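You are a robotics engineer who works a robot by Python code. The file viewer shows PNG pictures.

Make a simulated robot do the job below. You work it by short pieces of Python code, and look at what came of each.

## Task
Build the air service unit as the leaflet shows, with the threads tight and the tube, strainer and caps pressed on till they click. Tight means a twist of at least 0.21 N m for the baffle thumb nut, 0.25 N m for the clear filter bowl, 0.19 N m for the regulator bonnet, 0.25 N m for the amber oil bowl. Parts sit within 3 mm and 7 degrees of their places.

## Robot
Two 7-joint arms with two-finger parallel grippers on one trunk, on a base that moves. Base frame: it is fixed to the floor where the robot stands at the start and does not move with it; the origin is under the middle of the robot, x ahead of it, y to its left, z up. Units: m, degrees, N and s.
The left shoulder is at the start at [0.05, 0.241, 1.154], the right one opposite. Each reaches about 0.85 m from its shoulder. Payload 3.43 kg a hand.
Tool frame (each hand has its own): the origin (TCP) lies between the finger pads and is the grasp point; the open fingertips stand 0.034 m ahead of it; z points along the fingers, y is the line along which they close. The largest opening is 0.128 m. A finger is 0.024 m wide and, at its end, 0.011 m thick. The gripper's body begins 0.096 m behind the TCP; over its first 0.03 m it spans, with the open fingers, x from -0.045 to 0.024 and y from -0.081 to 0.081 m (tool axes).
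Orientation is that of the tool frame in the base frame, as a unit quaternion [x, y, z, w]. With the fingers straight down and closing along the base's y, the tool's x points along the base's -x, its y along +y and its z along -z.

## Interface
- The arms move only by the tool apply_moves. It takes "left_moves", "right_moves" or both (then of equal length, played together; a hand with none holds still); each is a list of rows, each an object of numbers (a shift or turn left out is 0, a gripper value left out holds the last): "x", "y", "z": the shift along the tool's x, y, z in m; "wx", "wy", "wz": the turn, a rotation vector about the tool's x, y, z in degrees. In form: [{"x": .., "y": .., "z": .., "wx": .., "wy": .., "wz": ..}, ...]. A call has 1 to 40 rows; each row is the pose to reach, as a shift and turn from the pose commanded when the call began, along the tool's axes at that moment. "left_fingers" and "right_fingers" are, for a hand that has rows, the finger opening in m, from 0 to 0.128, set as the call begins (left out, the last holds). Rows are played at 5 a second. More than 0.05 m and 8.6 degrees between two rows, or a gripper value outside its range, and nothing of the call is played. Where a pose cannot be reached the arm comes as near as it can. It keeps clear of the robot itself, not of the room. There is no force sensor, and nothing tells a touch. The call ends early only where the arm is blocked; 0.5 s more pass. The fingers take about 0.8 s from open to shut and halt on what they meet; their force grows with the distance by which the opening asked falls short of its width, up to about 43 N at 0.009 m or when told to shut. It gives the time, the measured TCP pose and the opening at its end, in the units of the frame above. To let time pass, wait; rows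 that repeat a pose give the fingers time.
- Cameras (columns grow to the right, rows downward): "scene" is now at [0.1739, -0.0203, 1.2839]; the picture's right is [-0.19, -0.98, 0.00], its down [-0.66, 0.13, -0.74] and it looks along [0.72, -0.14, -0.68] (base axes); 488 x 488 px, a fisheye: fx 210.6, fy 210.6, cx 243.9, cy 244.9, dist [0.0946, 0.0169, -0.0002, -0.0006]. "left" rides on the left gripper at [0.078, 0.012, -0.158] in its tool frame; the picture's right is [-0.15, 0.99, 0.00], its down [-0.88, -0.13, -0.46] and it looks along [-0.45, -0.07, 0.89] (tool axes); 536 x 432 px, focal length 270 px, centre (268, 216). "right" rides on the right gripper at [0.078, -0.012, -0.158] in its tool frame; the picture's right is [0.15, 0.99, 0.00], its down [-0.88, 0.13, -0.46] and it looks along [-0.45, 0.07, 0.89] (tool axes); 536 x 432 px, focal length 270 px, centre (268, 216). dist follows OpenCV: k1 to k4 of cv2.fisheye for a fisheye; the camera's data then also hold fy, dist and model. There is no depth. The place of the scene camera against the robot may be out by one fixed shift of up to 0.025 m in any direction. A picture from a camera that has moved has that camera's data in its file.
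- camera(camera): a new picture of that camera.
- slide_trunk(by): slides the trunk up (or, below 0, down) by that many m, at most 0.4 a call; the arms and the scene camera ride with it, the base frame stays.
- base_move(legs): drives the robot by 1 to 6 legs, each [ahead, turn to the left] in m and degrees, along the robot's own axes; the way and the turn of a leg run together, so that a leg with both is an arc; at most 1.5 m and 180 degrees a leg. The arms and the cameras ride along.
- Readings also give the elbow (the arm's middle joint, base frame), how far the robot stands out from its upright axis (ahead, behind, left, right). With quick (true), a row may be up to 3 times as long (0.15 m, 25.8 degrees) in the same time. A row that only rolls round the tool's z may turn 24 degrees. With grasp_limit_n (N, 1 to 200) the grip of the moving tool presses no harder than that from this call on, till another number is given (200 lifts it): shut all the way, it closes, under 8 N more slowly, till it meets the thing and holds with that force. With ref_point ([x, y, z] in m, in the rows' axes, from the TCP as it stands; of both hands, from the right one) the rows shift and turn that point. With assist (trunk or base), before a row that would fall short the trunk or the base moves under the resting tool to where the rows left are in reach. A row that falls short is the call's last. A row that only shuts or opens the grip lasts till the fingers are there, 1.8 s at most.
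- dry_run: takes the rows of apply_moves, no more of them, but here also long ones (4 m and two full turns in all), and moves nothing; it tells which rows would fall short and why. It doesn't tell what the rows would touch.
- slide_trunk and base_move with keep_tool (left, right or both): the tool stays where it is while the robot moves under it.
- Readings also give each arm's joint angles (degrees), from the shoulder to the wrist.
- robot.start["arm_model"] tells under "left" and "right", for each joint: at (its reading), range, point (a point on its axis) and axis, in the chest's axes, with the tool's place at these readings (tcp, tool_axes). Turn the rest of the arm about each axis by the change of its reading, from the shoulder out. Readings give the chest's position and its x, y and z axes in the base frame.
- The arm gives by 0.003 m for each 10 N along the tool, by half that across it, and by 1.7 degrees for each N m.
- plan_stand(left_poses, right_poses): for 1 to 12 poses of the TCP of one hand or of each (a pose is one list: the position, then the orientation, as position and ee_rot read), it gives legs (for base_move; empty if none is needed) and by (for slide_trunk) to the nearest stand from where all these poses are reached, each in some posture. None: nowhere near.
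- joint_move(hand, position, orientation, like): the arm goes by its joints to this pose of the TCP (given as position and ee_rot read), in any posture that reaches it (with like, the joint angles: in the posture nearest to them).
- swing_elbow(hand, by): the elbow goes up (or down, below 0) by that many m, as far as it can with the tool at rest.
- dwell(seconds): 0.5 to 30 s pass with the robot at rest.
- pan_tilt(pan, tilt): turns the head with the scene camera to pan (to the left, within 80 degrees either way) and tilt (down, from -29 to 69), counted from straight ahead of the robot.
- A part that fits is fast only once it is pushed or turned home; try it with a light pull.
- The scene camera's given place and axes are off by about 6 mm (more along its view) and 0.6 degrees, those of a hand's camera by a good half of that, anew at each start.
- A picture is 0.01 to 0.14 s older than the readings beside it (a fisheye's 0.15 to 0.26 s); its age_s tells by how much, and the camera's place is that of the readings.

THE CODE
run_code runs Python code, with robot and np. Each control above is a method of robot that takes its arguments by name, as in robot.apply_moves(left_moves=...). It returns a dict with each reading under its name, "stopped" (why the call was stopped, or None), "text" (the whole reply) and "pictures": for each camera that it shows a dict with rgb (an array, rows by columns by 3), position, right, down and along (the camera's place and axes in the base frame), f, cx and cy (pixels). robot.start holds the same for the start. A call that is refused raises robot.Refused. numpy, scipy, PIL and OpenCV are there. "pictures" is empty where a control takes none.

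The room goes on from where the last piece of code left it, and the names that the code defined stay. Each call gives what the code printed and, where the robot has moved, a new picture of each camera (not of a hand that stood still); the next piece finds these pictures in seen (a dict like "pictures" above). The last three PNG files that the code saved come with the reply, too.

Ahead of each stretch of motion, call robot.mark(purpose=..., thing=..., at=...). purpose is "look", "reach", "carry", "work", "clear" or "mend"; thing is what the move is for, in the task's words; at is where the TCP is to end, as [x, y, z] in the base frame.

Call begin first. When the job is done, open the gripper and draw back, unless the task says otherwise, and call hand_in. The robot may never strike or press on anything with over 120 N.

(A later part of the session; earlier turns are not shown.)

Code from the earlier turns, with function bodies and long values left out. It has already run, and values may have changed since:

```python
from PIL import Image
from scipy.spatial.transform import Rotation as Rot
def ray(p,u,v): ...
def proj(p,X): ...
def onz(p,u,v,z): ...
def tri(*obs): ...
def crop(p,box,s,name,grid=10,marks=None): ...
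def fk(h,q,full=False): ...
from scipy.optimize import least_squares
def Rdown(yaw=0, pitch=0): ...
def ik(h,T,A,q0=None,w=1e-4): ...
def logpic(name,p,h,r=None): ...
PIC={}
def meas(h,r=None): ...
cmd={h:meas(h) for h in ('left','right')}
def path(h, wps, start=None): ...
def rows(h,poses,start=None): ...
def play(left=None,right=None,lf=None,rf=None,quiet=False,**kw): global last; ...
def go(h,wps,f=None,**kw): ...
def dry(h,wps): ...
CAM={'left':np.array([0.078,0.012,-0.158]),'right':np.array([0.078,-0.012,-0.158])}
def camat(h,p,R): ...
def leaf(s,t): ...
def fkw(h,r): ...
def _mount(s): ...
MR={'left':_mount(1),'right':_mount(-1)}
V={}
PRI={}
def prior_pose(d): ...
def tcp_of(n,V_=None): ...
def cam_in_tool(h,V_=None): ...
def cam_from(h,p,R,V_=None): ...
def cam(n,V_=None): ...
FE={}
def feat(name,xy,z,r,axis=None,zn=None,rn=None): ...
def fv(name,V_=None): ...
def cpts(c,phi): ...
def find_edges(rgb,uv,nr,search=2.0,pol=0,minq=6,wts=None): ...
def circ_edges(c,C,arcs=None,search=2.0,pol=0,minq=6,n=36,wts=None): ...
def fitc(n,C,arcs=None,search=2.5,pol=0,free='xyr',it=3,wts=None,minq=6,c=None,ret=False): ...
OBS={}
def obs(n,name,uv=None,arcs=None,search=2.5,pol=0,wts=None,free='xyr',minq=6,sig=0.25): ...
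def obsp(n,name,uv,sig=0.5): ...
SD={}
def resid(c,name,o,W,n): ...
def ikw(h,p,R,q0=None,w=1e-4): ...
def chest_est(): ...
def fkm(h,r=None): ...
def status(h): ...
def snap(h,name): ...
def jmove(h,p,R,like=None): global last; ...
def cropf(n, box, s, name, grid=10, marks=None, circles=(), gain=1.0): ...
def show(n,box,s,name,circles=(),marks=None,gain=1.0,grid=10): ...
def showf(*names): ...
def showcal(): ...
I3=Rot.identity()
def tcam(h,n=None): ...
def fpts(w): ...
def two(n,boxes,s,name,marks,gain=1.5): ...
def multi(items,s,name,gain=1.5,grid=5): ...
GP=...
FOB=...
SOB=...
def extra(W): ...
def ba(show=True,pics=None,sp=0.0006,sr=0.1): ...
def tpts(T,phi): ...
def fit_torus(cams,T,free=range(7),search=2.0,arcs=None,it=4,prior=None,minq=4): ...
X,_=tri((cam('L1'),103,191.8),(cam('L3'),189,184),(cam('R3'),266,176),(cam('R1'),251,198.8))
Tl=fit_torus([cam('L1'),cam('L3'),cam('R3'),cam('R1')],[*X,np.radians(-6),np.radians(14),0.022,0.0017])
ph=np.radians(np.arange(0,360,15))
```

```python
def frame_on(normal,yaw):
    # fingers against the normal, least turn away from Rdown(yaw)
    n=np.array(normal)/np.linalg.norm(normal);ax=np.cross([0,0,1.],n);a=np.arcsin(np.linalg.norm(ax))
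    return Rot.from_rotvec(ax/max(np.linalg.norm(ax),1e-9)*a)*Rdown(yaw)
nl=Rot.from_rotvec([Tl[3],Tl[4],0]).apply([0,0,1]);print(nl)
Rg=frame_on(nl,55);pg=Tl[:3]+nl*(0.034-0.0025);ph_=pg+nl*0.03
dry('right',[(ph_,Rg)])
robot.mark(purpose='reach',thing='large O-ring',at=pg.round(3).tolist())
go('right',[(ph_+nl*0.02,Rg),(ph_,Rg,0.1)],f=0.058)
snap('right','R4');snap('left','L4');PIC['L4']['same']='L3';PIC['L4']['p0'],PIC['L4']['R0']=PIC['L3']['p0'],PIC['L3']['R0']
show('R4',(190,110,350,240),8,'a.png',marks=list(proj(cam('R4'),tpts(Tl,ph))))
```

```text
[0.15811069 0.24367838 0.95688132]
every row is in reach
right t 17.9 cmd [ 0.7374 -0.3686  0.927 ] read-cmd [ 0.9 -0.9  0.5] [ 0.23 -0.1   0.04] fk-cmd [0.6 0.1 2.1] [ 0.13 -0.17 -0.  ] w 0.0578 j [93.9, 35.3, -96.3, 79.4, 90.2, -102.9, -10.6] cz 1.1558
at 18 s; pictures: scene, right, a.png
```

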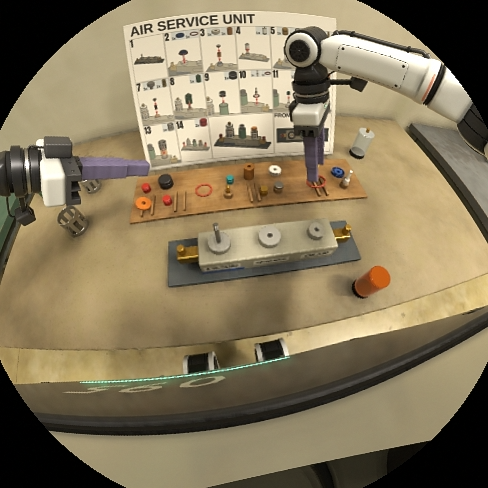

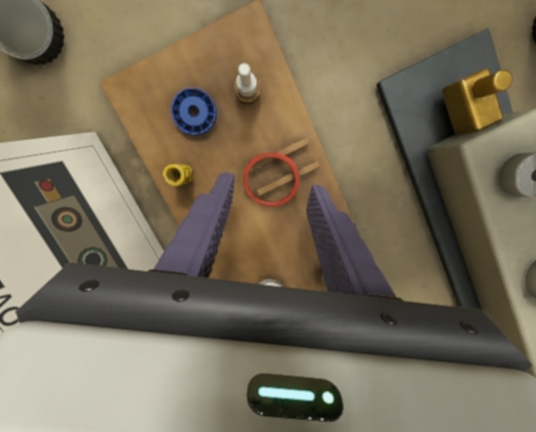

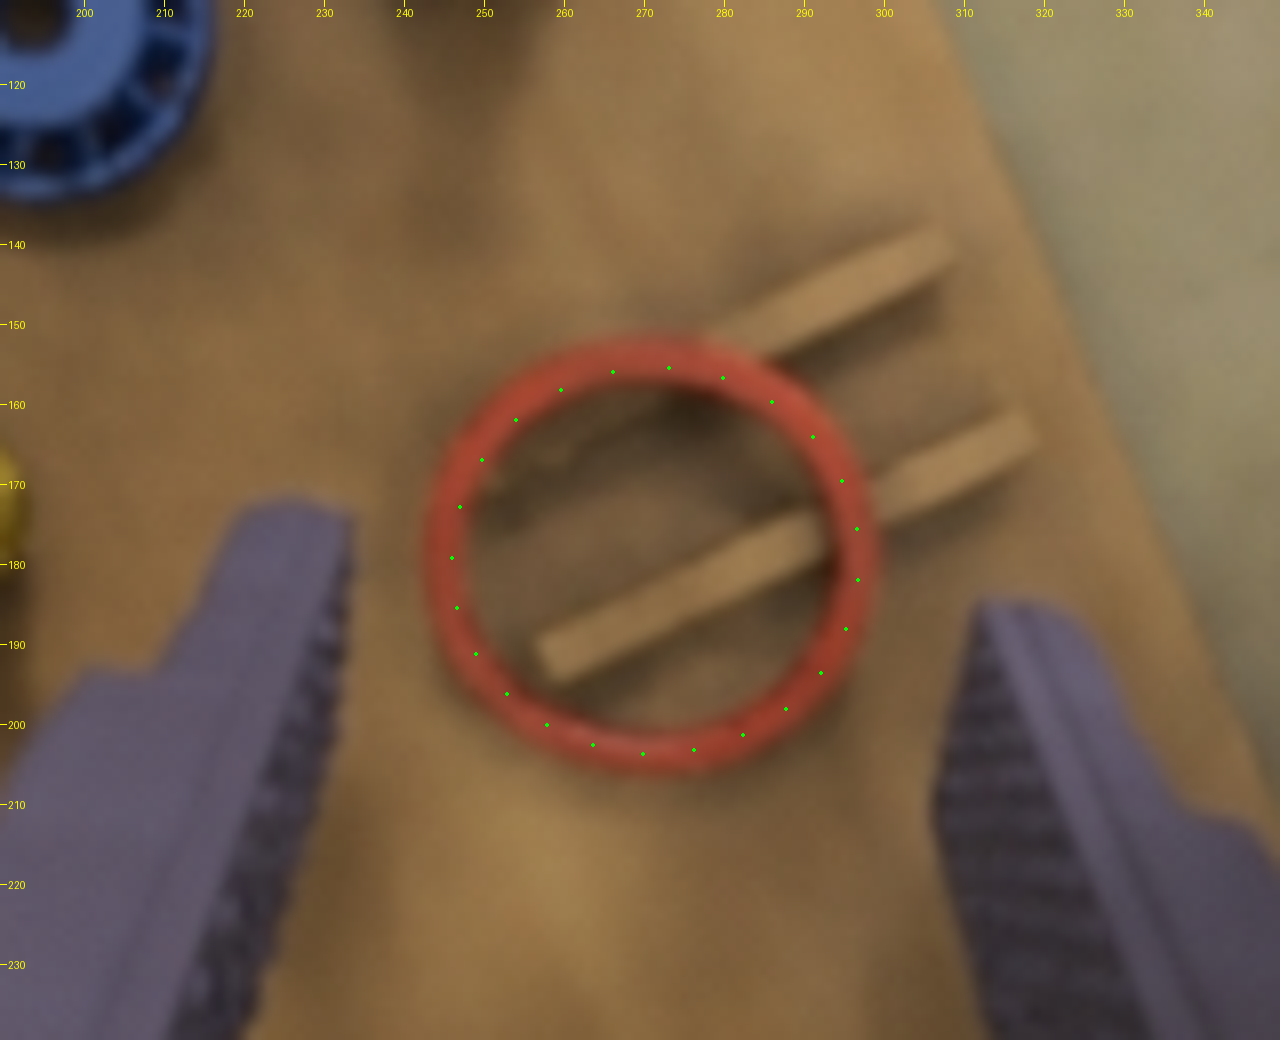

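```python
def prior_pose(d):
    h=d['h'];R1_=Rot.from_quat(d['q']);p1=d['tcp']
    R2=Rot.from_matrix(np.stack([d['right'],d['down'],d['along']],1))*MR[h].inv();p2=d['position']-R2.apply(CAM[h])
    ps=[p1,p2];Rs=[R1_,R2];w=[[1,1,1],[.6,.6,.6]];wr=[1,1]
    if 'fkp' in d: ps.append(d['fkp']);Rs.append(d['fkR']);w.append([2,2,.8]);wr.append(1.5)
    if 'cmd' in d and not d.get('contact'): ps.append(d['cmd'][0]);Rs.append(d['cmd'][1]);w.append([2,2,2]);wr.append(.5)
    w=np.array(w);return (np.array(ps)*w).sum(0)/w.sum(0),Rot.concatenate(Rs).mean(weights=wr)
PIC['R4']['p0'],PIC['R4']['R0']=prior_pose(PIC['R4']);PIC['R4']['sp']=0.0004
multi([('R4',proj(cam('R4'),fv(k)[:3]),28) for k in ('blue','tube','spring','nipR')],7,'a.png',1.2)
cropf('L4',(150,160,240,250),10,'b.png',marks=list(proj(cam('L3'),cmd['right'][0]+cmd['right'][1].apply([[x,s*.029,.034] for x in(.012,-.012) for s in(1,-1)]))),gain=1.3)
```

```text
at 18 s; pictures: a.png, b.png
```

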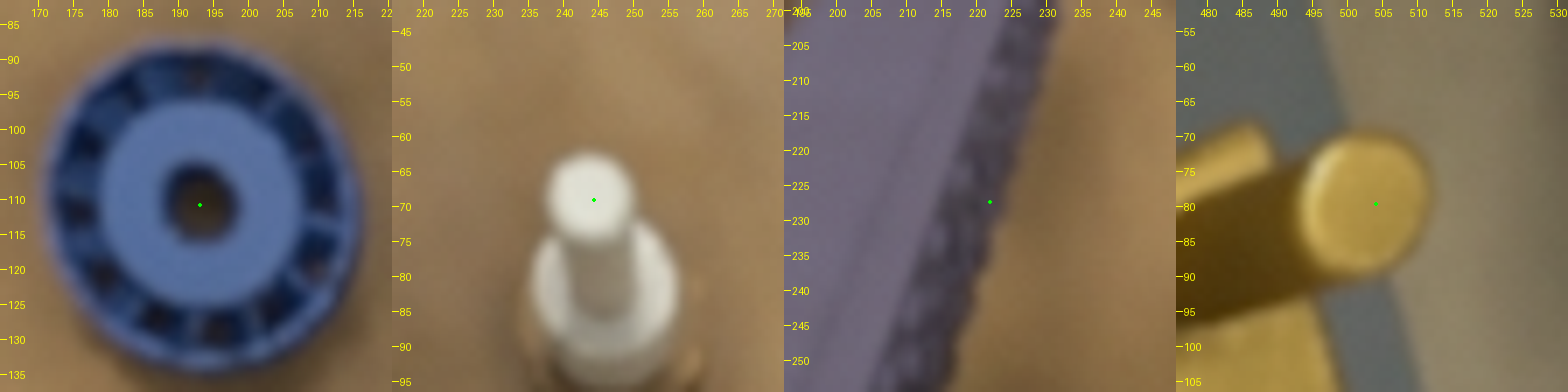

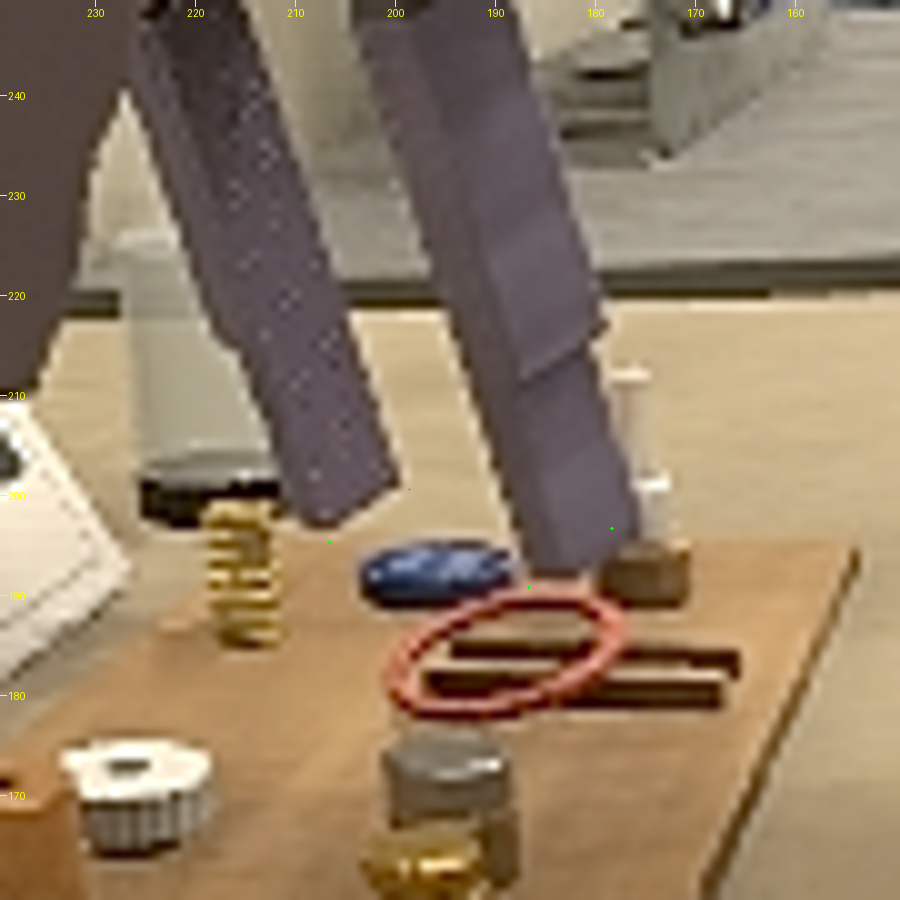

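```python
print(tri((cam('R4'),174.5,174.5),(cam('L3'),215.8,198.6)))
a=PIC['L3']['rgb'].astype(float);b=PIC['L4']['rgb'].astype(float)
Image.fromarray(np.clip(np.abs(a-b)*3,0,255).astype(np.uint8)[::-1,::-1]).resize((1072,864)).save('a.png')
show('R4',(140,70,280,210),8,'b.png')
pc,Rc=cmd['right']
print((pc+Rc.apply([[x,s*y,.034] for x in(.012,-.012) for s in(1,-1) for y in (.029,.04)])).round(4))
```

```text
(array([ 0.7936, -0.4234,  0.889 ]), [0.0008, 0.0008])
[[ 0.7016 -0.3697  0.8976]
 [ 0.6926 -0.3634  0.8975]
 [ 0.7492 -0.4029  0.8982]
 [ 0.7582 -0.4091  0.8983]
 [ 0.7148 -0.3509  0.8907]
 [ 0.7058 -0.3446  0.8906]
 [ 0.7624 -0.3841  0.8913]
 [ 0.7714 -0.3904  0.8914]]
at 18 s; pictures: a.png, b.png
```

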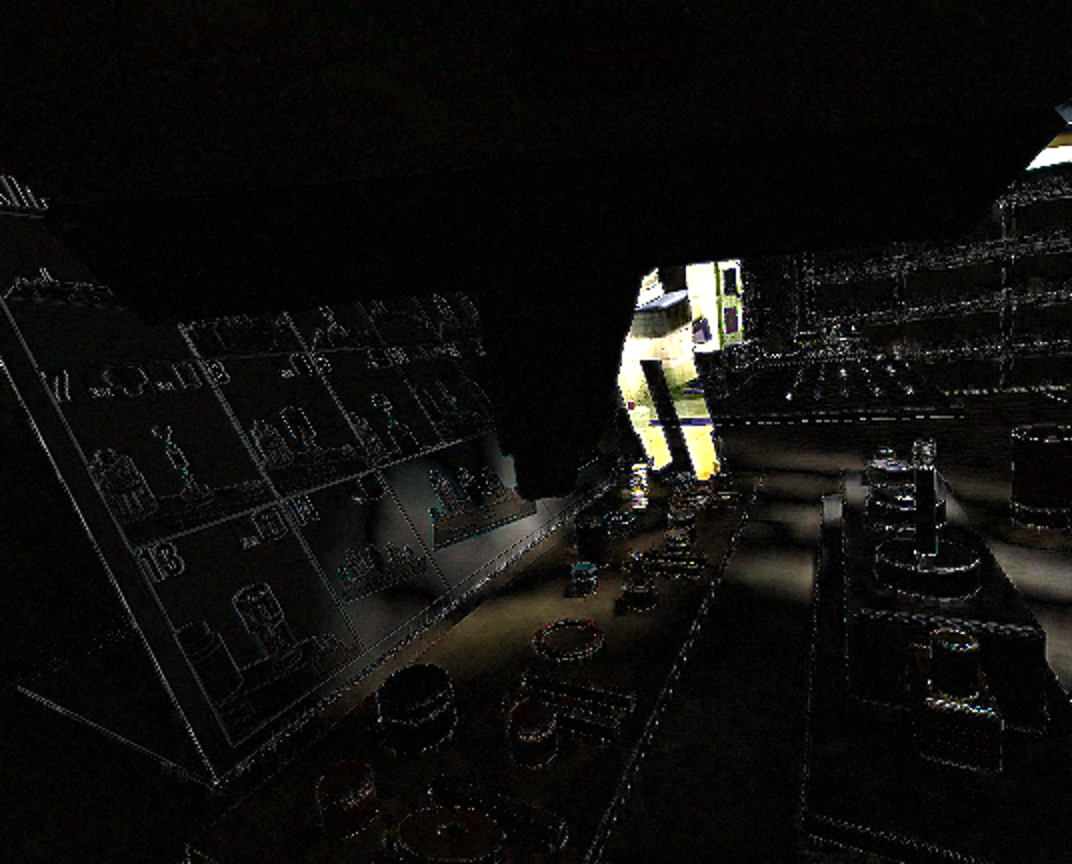

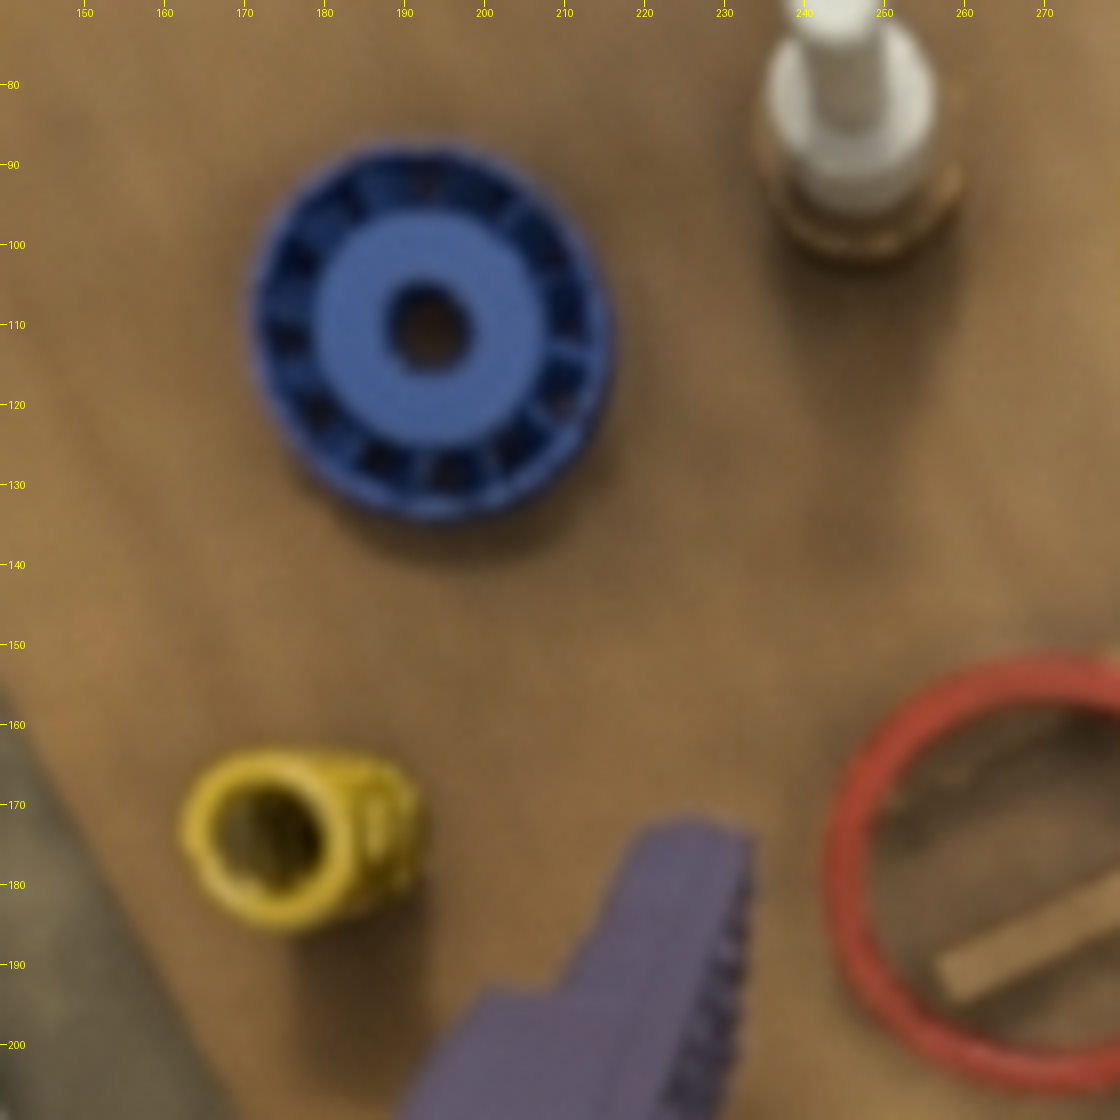

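```python
for k in [k for k in OBS if k[1]=='spring']: pass
feat('spring2',(0.7936,-0.4234),0.889,0.008)
obsp('R4','blue',(192.9,110.3),.3);obsp('R4','tube',(243.6,68.6),.3);obsp('R4','nipR',(502.3,79.9),.4);obsp('R4','spring2',(173.2,174.2),.4);obsp('L3','spring2',(215.8,198.8),.6)
ba();showf('blue','tube','spring2','fil','stud','oil')
Tl=fit_torus([cam('L1'),cam('L3'),cam('R3'),cam('R4'),cam('R4')],Tl)
nl=Rot.from_rotvec([Tl[3],Tl[4],0]).apply([0,0,1])
pt,Rt=tcp_of('R4');print('ring in tool',(Rt.inv().apply(Tl[:3]-pt)*1000).round(1),Rt.inv().apply(nl).round(3),'tcp-cmd',((pt-cmd['right'][0])*1000).round(1))
print((tpts(Tl,np.radians(np.arange(0,360,30)))*1000).round(1).tolist())
```

```text
left [('_tx', 2.6, 0.6), ('_ty', 3.3, 0.3), ('_tz', -1.8, 0.8), ('_rx', 4.0, 1.8), ('_ry', -1.6, 1.3), ('_rz', -2.4, 1.1), ('_f', 1000.8, 1.6)]
right [('_tx', 1.1, 0.6), ('_ty', -1.4, 0.3), ('_tz', -1.7, 0.9), ('_rx', -1.2, 1.8), ('_ry', -5.3, 1.2), ('_rz', 2.5, 1.1), ('_f', 999.0, 1.6)]
  big ('R1', 'nipL') 0.84
  big ('R1', 'drain') 0.54
  big ('R0', 'stud') 0.98
  big ('L0', 'drain') 0.57
  big ('L0', 'cap1') 0.59
blue [ 759.3 -464.8  865.5   17. ] sd [0.5, 0.7, 1.3, 0.0]
tube [ 711.1 -460.1  910.9    3.5] sd [0.5, 0.6, 1.1, 0.0]
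spring2 [ 793.7 -424.1  888.9    8. ] sd [0.7, 0.6, 1.7, 0.0]
fil [ 565.4 -125.9  917.7   19.2] sd [0.5, 0.4, 0.9, 0.1]
stud [ 565.4 -125.9  970.9    3.5] sd [0.5, 0.4, 0.8, 0.0]
oil [ 560.5 -305.9  918.5   15.5] sd [0.5, 0.4, 0.7, 0.1]
torus c [ 727.7 -383.9  866.8] tilt deg [-13.4   9.7] R,r [22.42  2.7 ] n 455 med 0.26
ring in tool [ 0.1  0.1 63.6] [ 0.002 -0.015 -1.   ] tcp-cmd [0.4 0.  0.8]
[[749.8, -384.4, 863.1], [746.6, -373.4, 861.0], [738.4, -365.3, 860.5], [727.3, -362.1, 861.7], [716.3, -364.8, 864.2], [708.4, -372.6, 867.5], [705.6, -383.5, 870.6], [708.8, -394.5, 872.7], [717.1, -402.6, 873.2], [728.2, -405.7, 872.0], [739.1, -403.0, 869.5], [747.1, -395.2, 866.2]]
at 18 s; pictures: none, as the robot has not moved
```

```python
def grip(h,w,limit=None,n=1):
    kw={} if limit is None else dict(grasp_limit_n=limit)
    return play(**{h:[cmd[h]]*n,('lf' if h=='left' else 'rf'):w},**kw)
pc,Rc=cmd['right'];pg=pc+Rc.apply([0,0,0.0318])
go('right',[(pg,Rc,0.05)])
grip('right',0.0,12)
snap('right','R5')
show('R5',(200,150,340,260),8,'a.png')
```

```text
right t 19.2 cmd [ 0.7323 -0.3763  0.8966] read-cmd [0.4 0.1 0.2] [ 0.24 -0.11 -0.01] fk-cmd [-0.2 -0.1  1.6] [ 0.2  -0.19 -0.05] w 0.0578 j [90.8, 37.0, -97.0, 81.1, 88.1, -99.9, -10.2] cz 1.1558
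right t 20.3 cmd [ 0.7323 -0.3763  0.8966] read-cmd [ 0.1  0.4 -0.1] [ 0.12  0.08 -0.13] fk-cmd [-0.8  0.2  1. ] [ 0.26  0.15 -0.13] w 0.0486 j [91.2, 36.8, -97.8, 80.8, 88.8, -99.6, -10.3] cz 1.1558
at 20 s; pictures: scene, right, a.png
```

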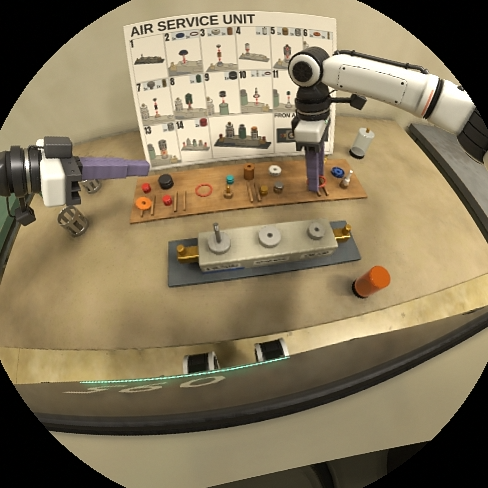

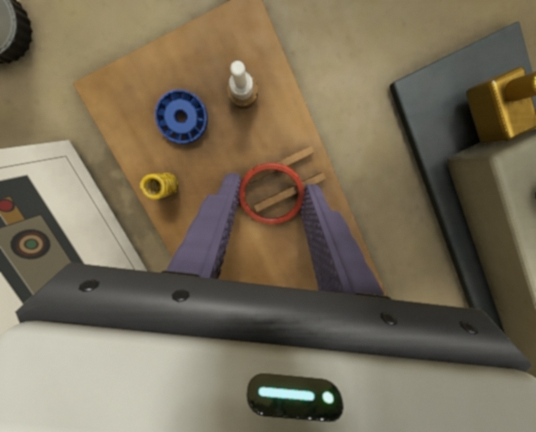

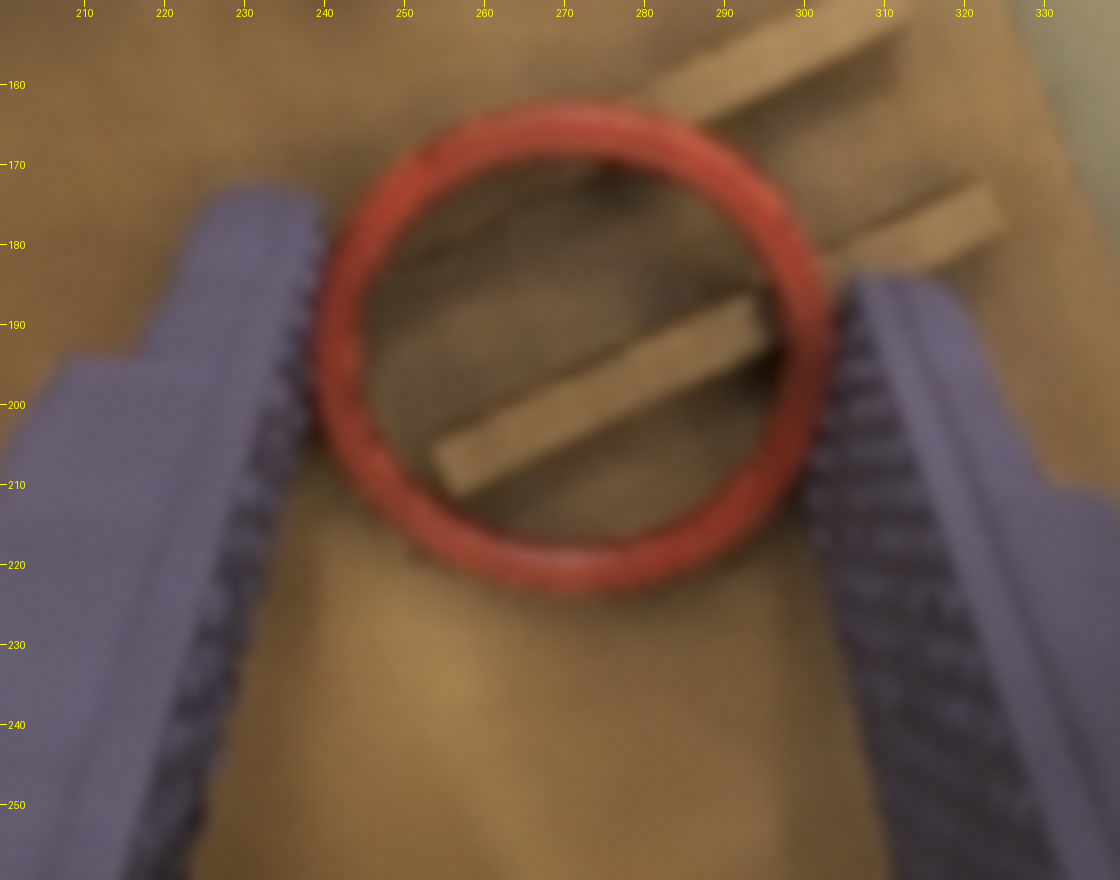

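```python
pc,Rc=cmd['right'];Rf=Rdown(70)
FX=fv('fil')[:2]
robot.mark(purpose='carry',thing='large O-ring',at=[*FX.round(3),0.942])
go('right',[(pc+Rc.apply([0,0,-0.02]),Rc,0.06),([0.72,-0.35,1.0],Rdown(60,-6)),([*FX,1.035],Rf,0.2),([*FX,1.02],Rf,0.06)])
snap('right','R6');snap('left','L6')
show('R6',(200,110,340,260),7,'a.png',circles=['fil','stud'])
cropf('L6',(10,130,150,280),7,'b.png',circles=['fil','stud'])
```

```text
right t 23.6 cmd [ 0.5654 -0.1259  1.02  ] read-cmd [ 0.6 -1.3 -1.6] [-0.16  0.03 -0.11] fk-cmd [-0.2 -1.5  0.4] [-0.09 -0.08 -0.08] w 0.0487 j [104.1, 18.9, -84.5, 111.9, 106.1, -94.3, 25.2] cz 1.1541
at 24 s; pictures: scene, right, a.png, b.png
```

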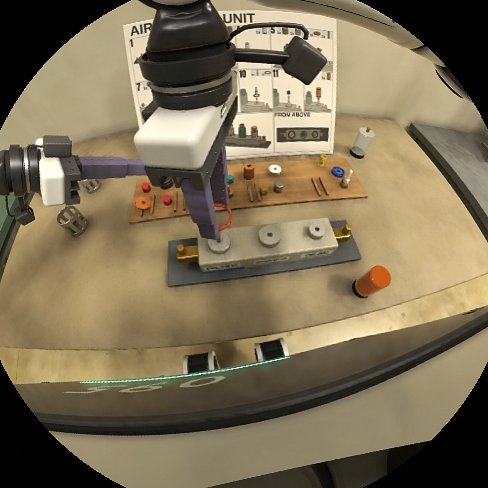

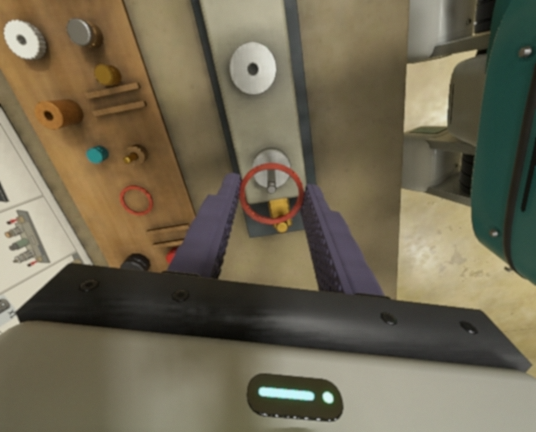

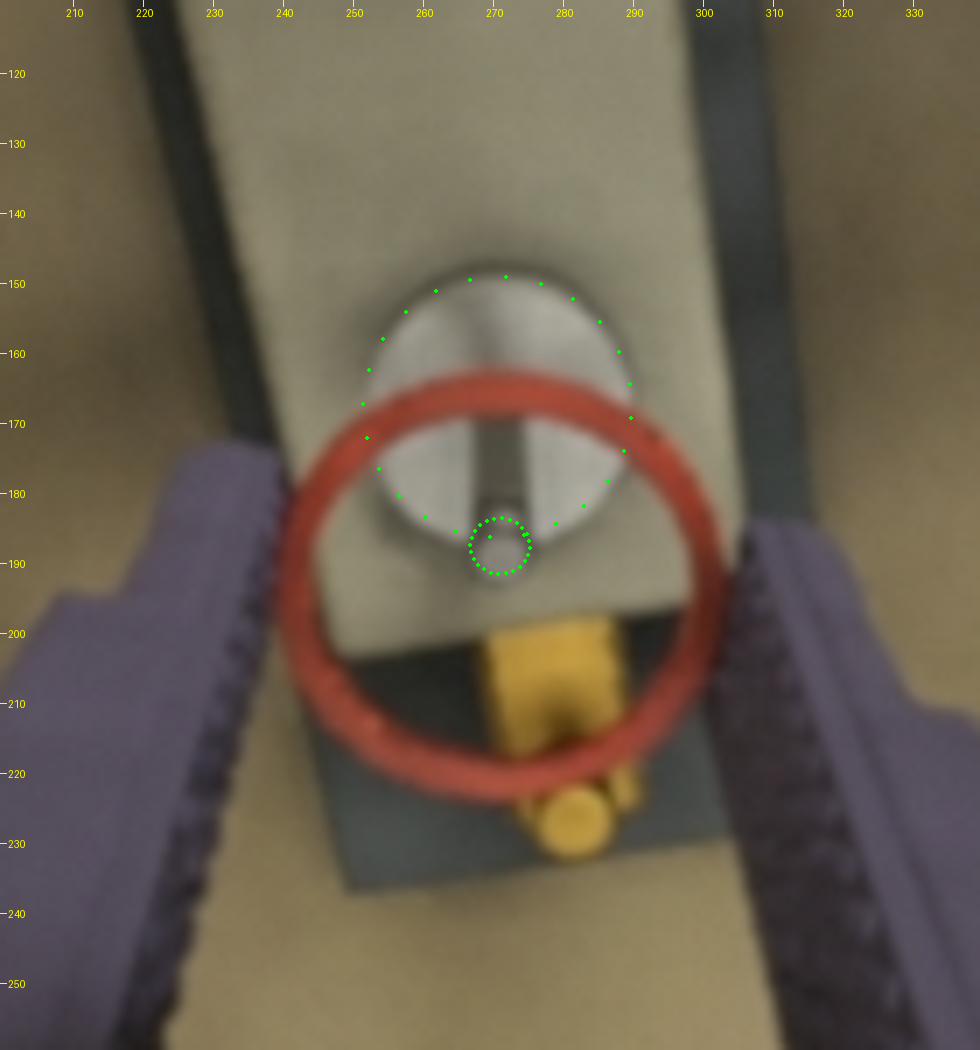

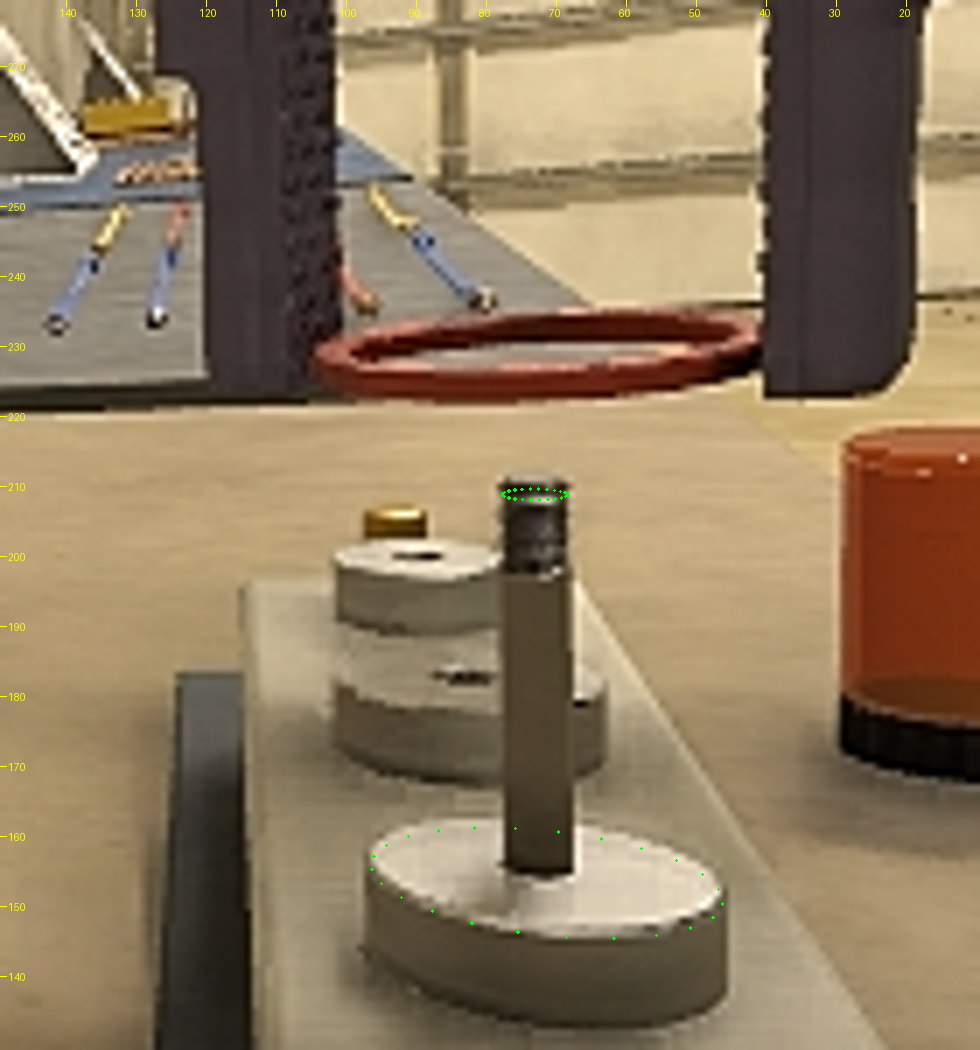

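```python
V['boss.z']=0.9183
for k in ('oil','reg','fil'): FE[k]=(k+'.x',k+'.y','boss.z',k+'.r')
feat('filB',None,0.9083,None,axis='fil',zn='man.z',rn='fil.r')
obs('L6','fil',pol=-1,arcs=[(-60,-110+360)],free='xz',search=1.5)
obs('L6','filB',arcs=[(10,160)],free='xz',search=2)
obs('R6','reg',pol=-1);obs('R6','fil',pol=-1,arcs=[(190,350)],free='xy')
obsp('L6','stud',(73.2,210.2),.3);obsp('L6','oil',(89.7,200.1),.3);obsp('L6','reg',(82.9,182.7),.4);obsp('L6','nipR',(93,206.3),.4);obsp('L6','nipL',(58.7,112.3),.5)
obsp('R6','stud',(271,188.3),.3);obsp('R6','nipL',(281.4,226.8),.3)
for k in ('nut','seat','drain','elem','strain'):
    FE[k+'C']=FE[k]
V['nut.r']=0.0155;V['seat.r']=.0098;V['drain.r']=.009;V['elem.r']=.0125;V['strain.r']=.008
multi([('R6',proj(cam('R6'),fv(k)[:3]),24) for k in ('nut','seat','drain','elem','strain','pin','reg')],8,'a.png',1.2)
ba();showf('fil','filB','stud','reg','oil','nipL')
pt,Rt=tcp_of('R6')
T=fit_torus([cam('L6'),cam('R6')],[*(pt+Rt.apply([0,0,.031])),0,0,.0224,.0022],arcs=[[(0,170),(215,350)],None])
print('in tool',(Rt.inv().apply(T[:3]-pt)*1000).round(1),'tcp-cmd',((pt-cmd['right'][0])*1000).round(1))
cropf('L6',(20,205,130,255),12,'b.png',marks=list(proj(cam('L6'),tpts(T,ph))))
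```

```text
L6 fil [ 565.6 -125.9  919.1   19.2] d [0.2 0.  0.8 0. ] n 26 rms 0.13
L6 filB [ 564.  -125.9  906.6   19.2] d [-1.4  0.  -1.7  0. ] n 7 rms 0.42
R6 reg [ 562.9 -214.8  918.3   19.5] d [0.1 1.1 0.  0.1] n 36 rms 0.14
R6 fil [ 565.2 -125.5  918.3   19.2] d [-0.2  0.4  0.   0. ] n 15 rms 0.34
left [('_tx', 2.6, 0.5), ('_ty', 3.3, 0.3), ('_tz', -2.2, 0.7), ('_rx', 5.0, 1.5), ('_ry', -1.5, 1.2), ('_rz', -2.1, 1.1), ('_f', 1000.3, 1.5)]
right [('_tx', 1.0, 0.5), ('_ty', -1.4, 0.2), ('_tz', -2.1, 0.7), ('_rx', -0.2, 1.5), ('_ry', -4.9, 1.1), ('_rz', 2.8, 1.0), ('_f', 998.4, 1.6)]
  big ('R1', 'nipL') 1.01
  big ('R1', 'drain') 0.55
  big ('R0', 'stud') 0.96
  big ('L0', 'drain') 0.58
  big ('L0', 'cap1') 0.59
  big ('L6', 'filB') 0.92
fil [ 565.1 -125.9  918.3   19.2] sd [0.4, 0.3, 0.6, 0.1]
filB [ 565.1 -125.9  905.3   19.2] sd [0.4, 0.3, 0.6, 0.1]
stud [ 565.1 -125.9  971.4    3.5] sd [0.4, 0.3, 0.6, 0.0]
reg [ 562.6 -215.5  918.3   19.4] sd [0.4, 0.3, 0.6, 0.1]
oil [ 560.2 -305.7  918.3   15.5] sd [0.4, 0.3, 0.6, 0.1]
nipL [567.1 -55.9 913.2   6. ] sd [0.4, 0.5, 0.6, 0.0]
torus c [ 565.2 -126.7  988.4] tilt deg [0.1 1.4] R,r [23.33  1.84] n 151 med 0.24
in tool [-0.5  0.2 31.4] tcp-cmd [-0.2 -1.2 -0.3]
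at 24 s; pictures: a.png, b.png
```

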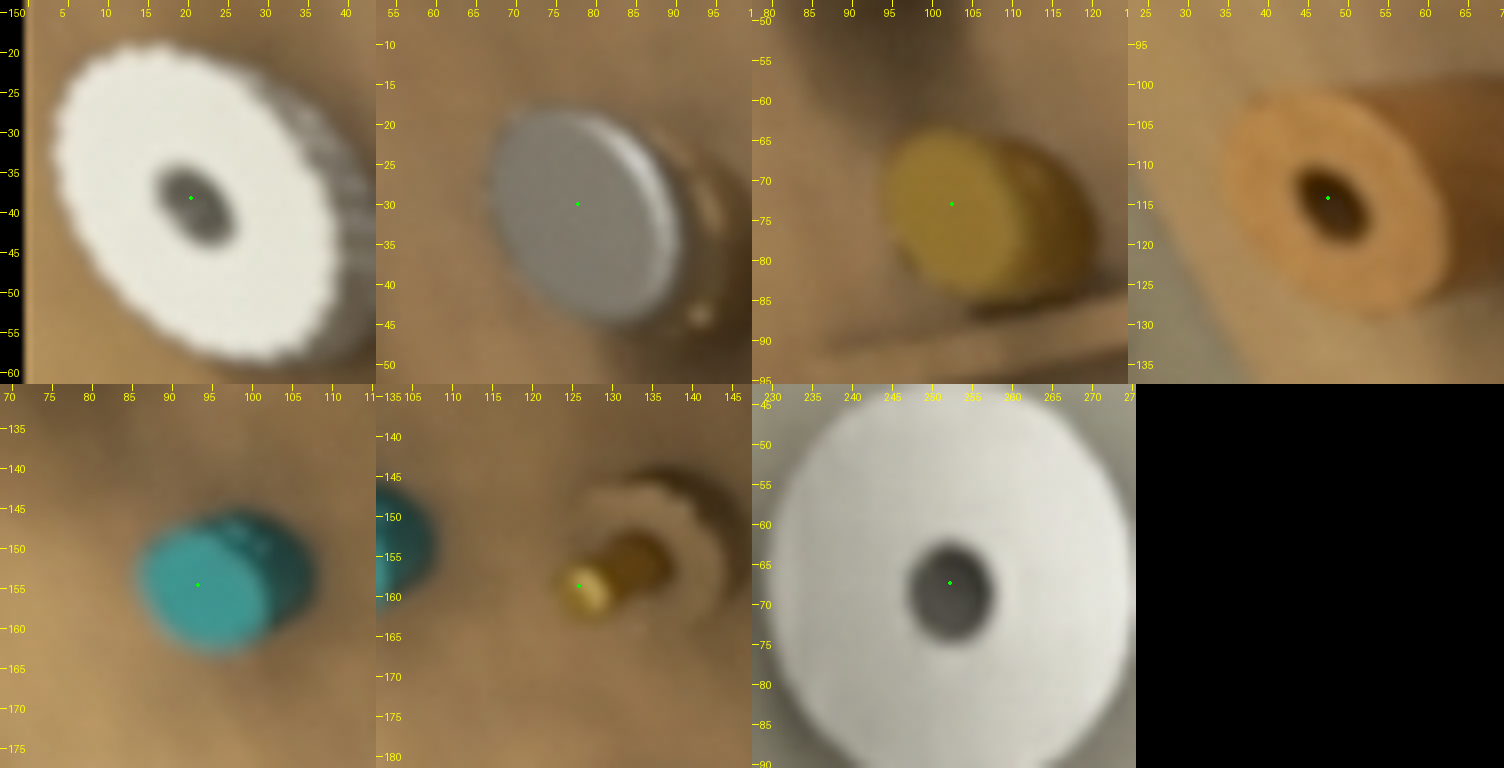

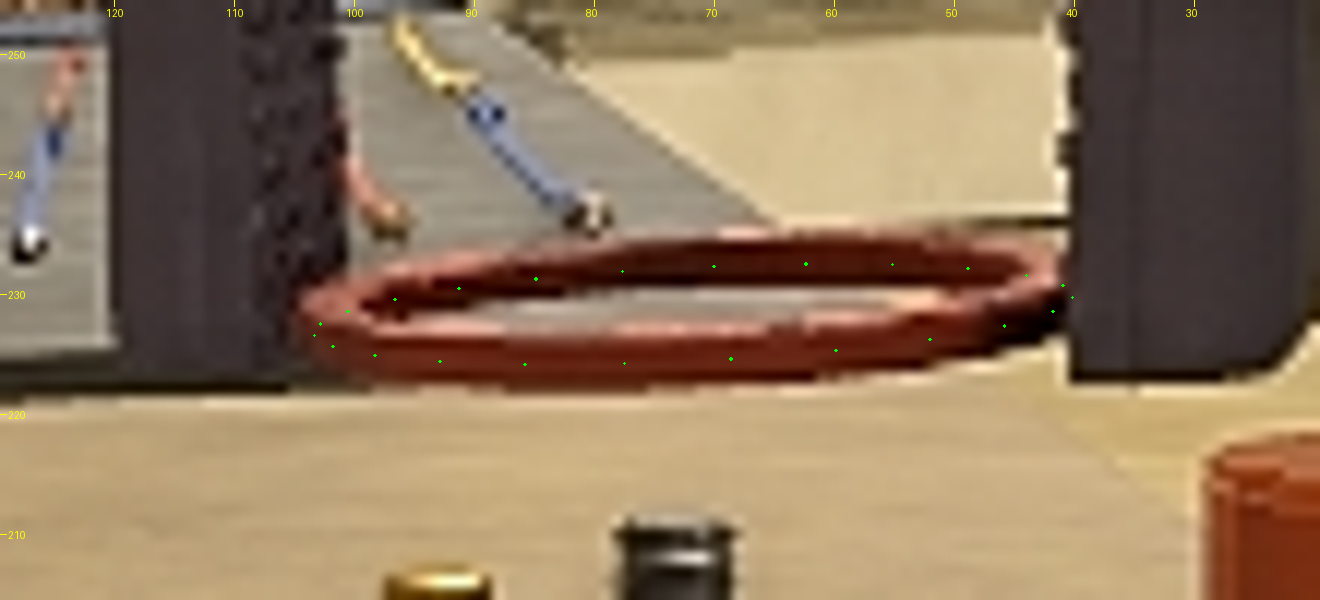

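```python
for k,uv in dict(nut=(21.1,39.1),seat=(76.4,31.2),drain=(102.6,74.4),elem=(48.1,115.1),strain=(93.7,155.5),pin=(126.3,159.4)).items(): obsp('R6',k,uv,0.4)
del OBS[('L6','filB')];del OBS[('R1','nipL')];del OBS[('R0','stud')]
def oncyl(c,u,v,xy,r,near=True):
    o,d=ray(c,u,v);a=d[:2]@d[:2];b=(o[:2]-xy)@d[:2];cc=((o[:2]-xy)**2).sum()-r*r;D=b*b-a*cc
    t=(-b+(-1 if near else 1)*np.sqrt(max(D,0)))/a;return o+t*d
def atxy(c,u,v,xy):
    o,d=ray(c,u,v);t=(np.array(xy)-o[:2])@d[:2]/(d[:2]@d[:2]);return o+t*d
print(oncyl(cam('L6'),63,145.8,fv('fil')[:2],.0194),oncyl(cam('L6'),63,133.2,fv('fil')[:2],.0194))
pc,Rc=cmd['right'];d=fv('fil')[:2]-T[:2]
go('right',[([*(pc[:2]+d),0.9555],Rc,0.08)])
snap('right','R7');snap('left','L7')
show('R7',(220,150,320,240),10,'a.png',circles=['fil'])
cropf('L7',(15,120,125,190),12,'b.png',circles=['fil'])
```

```text
[ 0.56114513 -0.10686898  0.91733186] [ 0.56120201 -0.1068573   0.9054838 ]
right t 25.2 cmd [ 0.5653 -0.1251  0.9555] read-cmd [-1.7  0.3 -0.7] [-0.16  0.03 -0.11] fk-cmd [-1.7 -0.1  0.7] [-0.09 -0.03 -0.08] w 0.0487 j [97.7, 18.7, -90.1, 114.7, 97.6, -89.2, 26.9] cz 1.1541
at 25 s; pictures: scene, right, a.png, b.png
```

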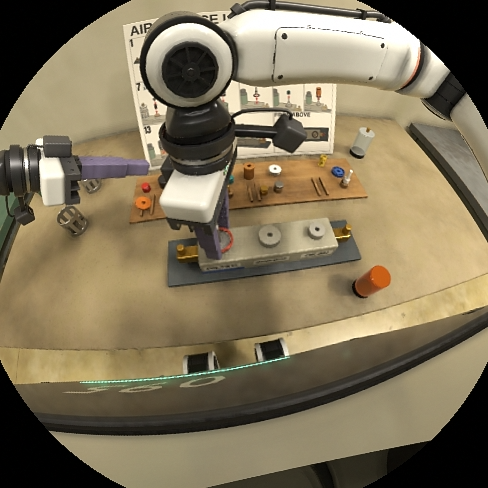

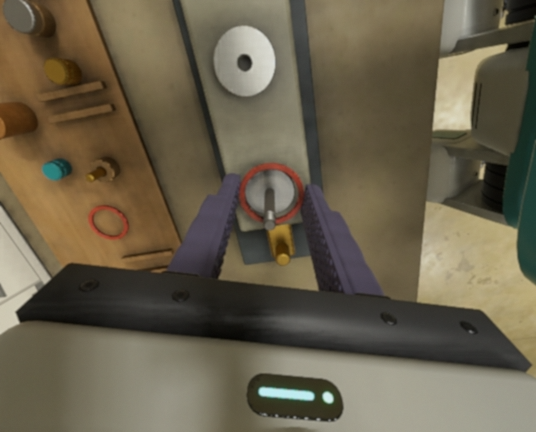

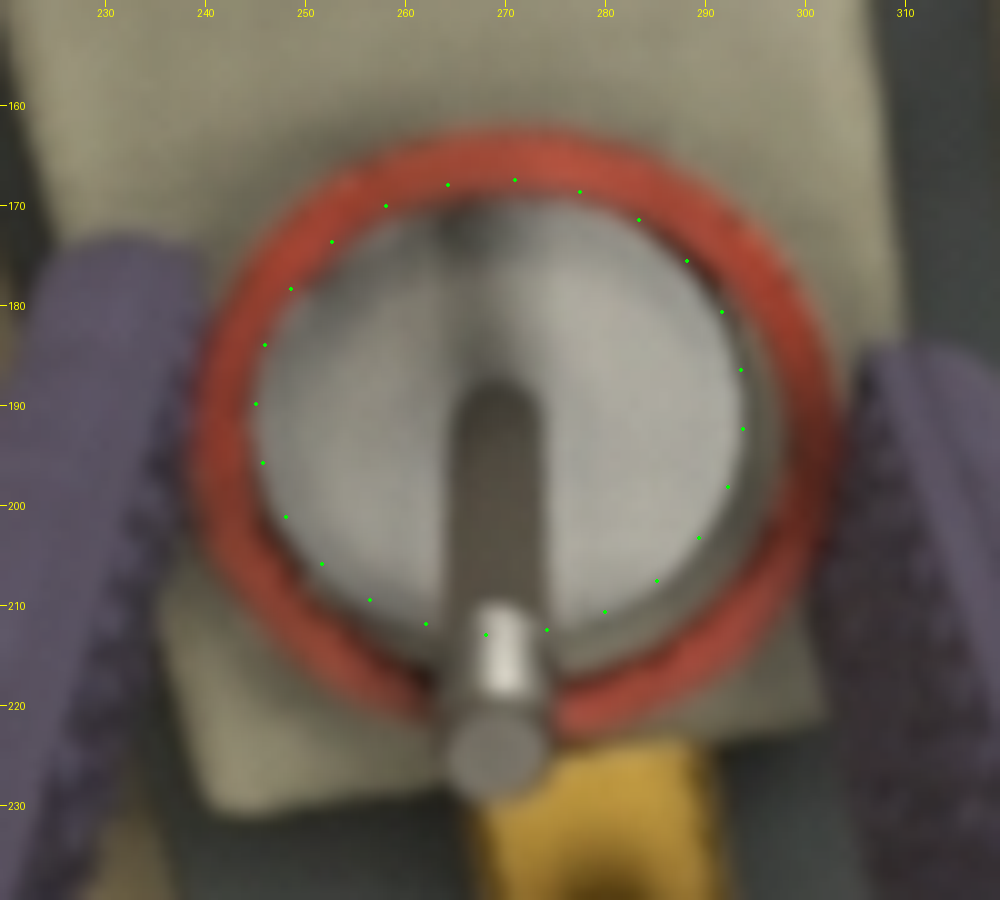

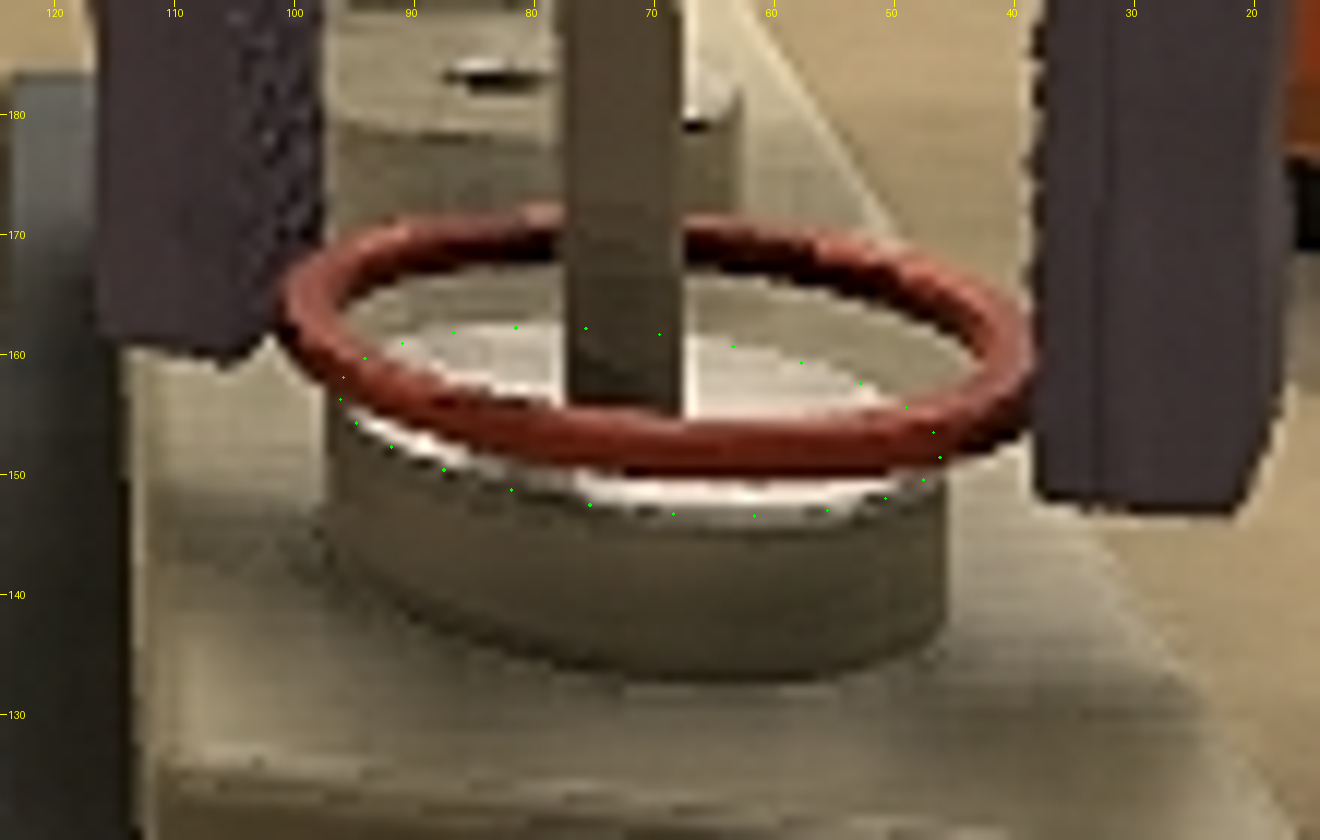

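```python
def prior_pose(d):
    h=d['h'];R1_=Rot.from_quat(d['q']);p1=d['tcp']
    R2=Rot.from_matrix(np.stack([d['right'],d['down'],d['along']],1))*MR[h].inv();p2=d['position']-R2.apply(CAM[h])
    ps=[p1,p2];Rs=[R1_,R2];w=[[1,1,1],[.6,.6,.6]];wr=[1,1]
    if 'fkp' in d: ps.append(d['fkp']);Rs.append(d['fkR']);w.append([3,3,.8]);wr.append(2.5)
    if 'cmd' in d and not d.get('contact'): ps.append(d['cmd'][0]);Rs.append(d['cmd'][1]);w.append([.3,.3,1]);wr.append(.2)
    w=np.array(w);return (np.array(ps)*w).sum(0)/w.sum(0),Rot.concatenate(Rs).mean(weights=wr)
pc,Rc=cmd['right'];p1=pc+[0.0013,0,0]
go('right',[(p1-[0,0,.001],Rc,0.005),([*p1[:2],0.9412],Rc,0.02)])
snap('right','R8');snap('left','L8')
show('R8',(220,150,320,240),8,'a.png',circles=['fil'])
cropf('L8',(15,110,125,180),10,'b.png')
```

```text
right t 26.8 cmd [ 0.5666 -0.1251  0.9412] read-cmd [-0.5 -0.6  0.3] [-0.07  0.09  0.05] fk-cmd [-1.  -0.2  1.3] [-0.11  0.09 -0.09] w 0.0487 j [96.3, 18.7, -91.4, 114.5, 95.8, -88.2, 26.6] cz 1.1541
at 27 s; pictures: scene, right, a.png, b.png
```

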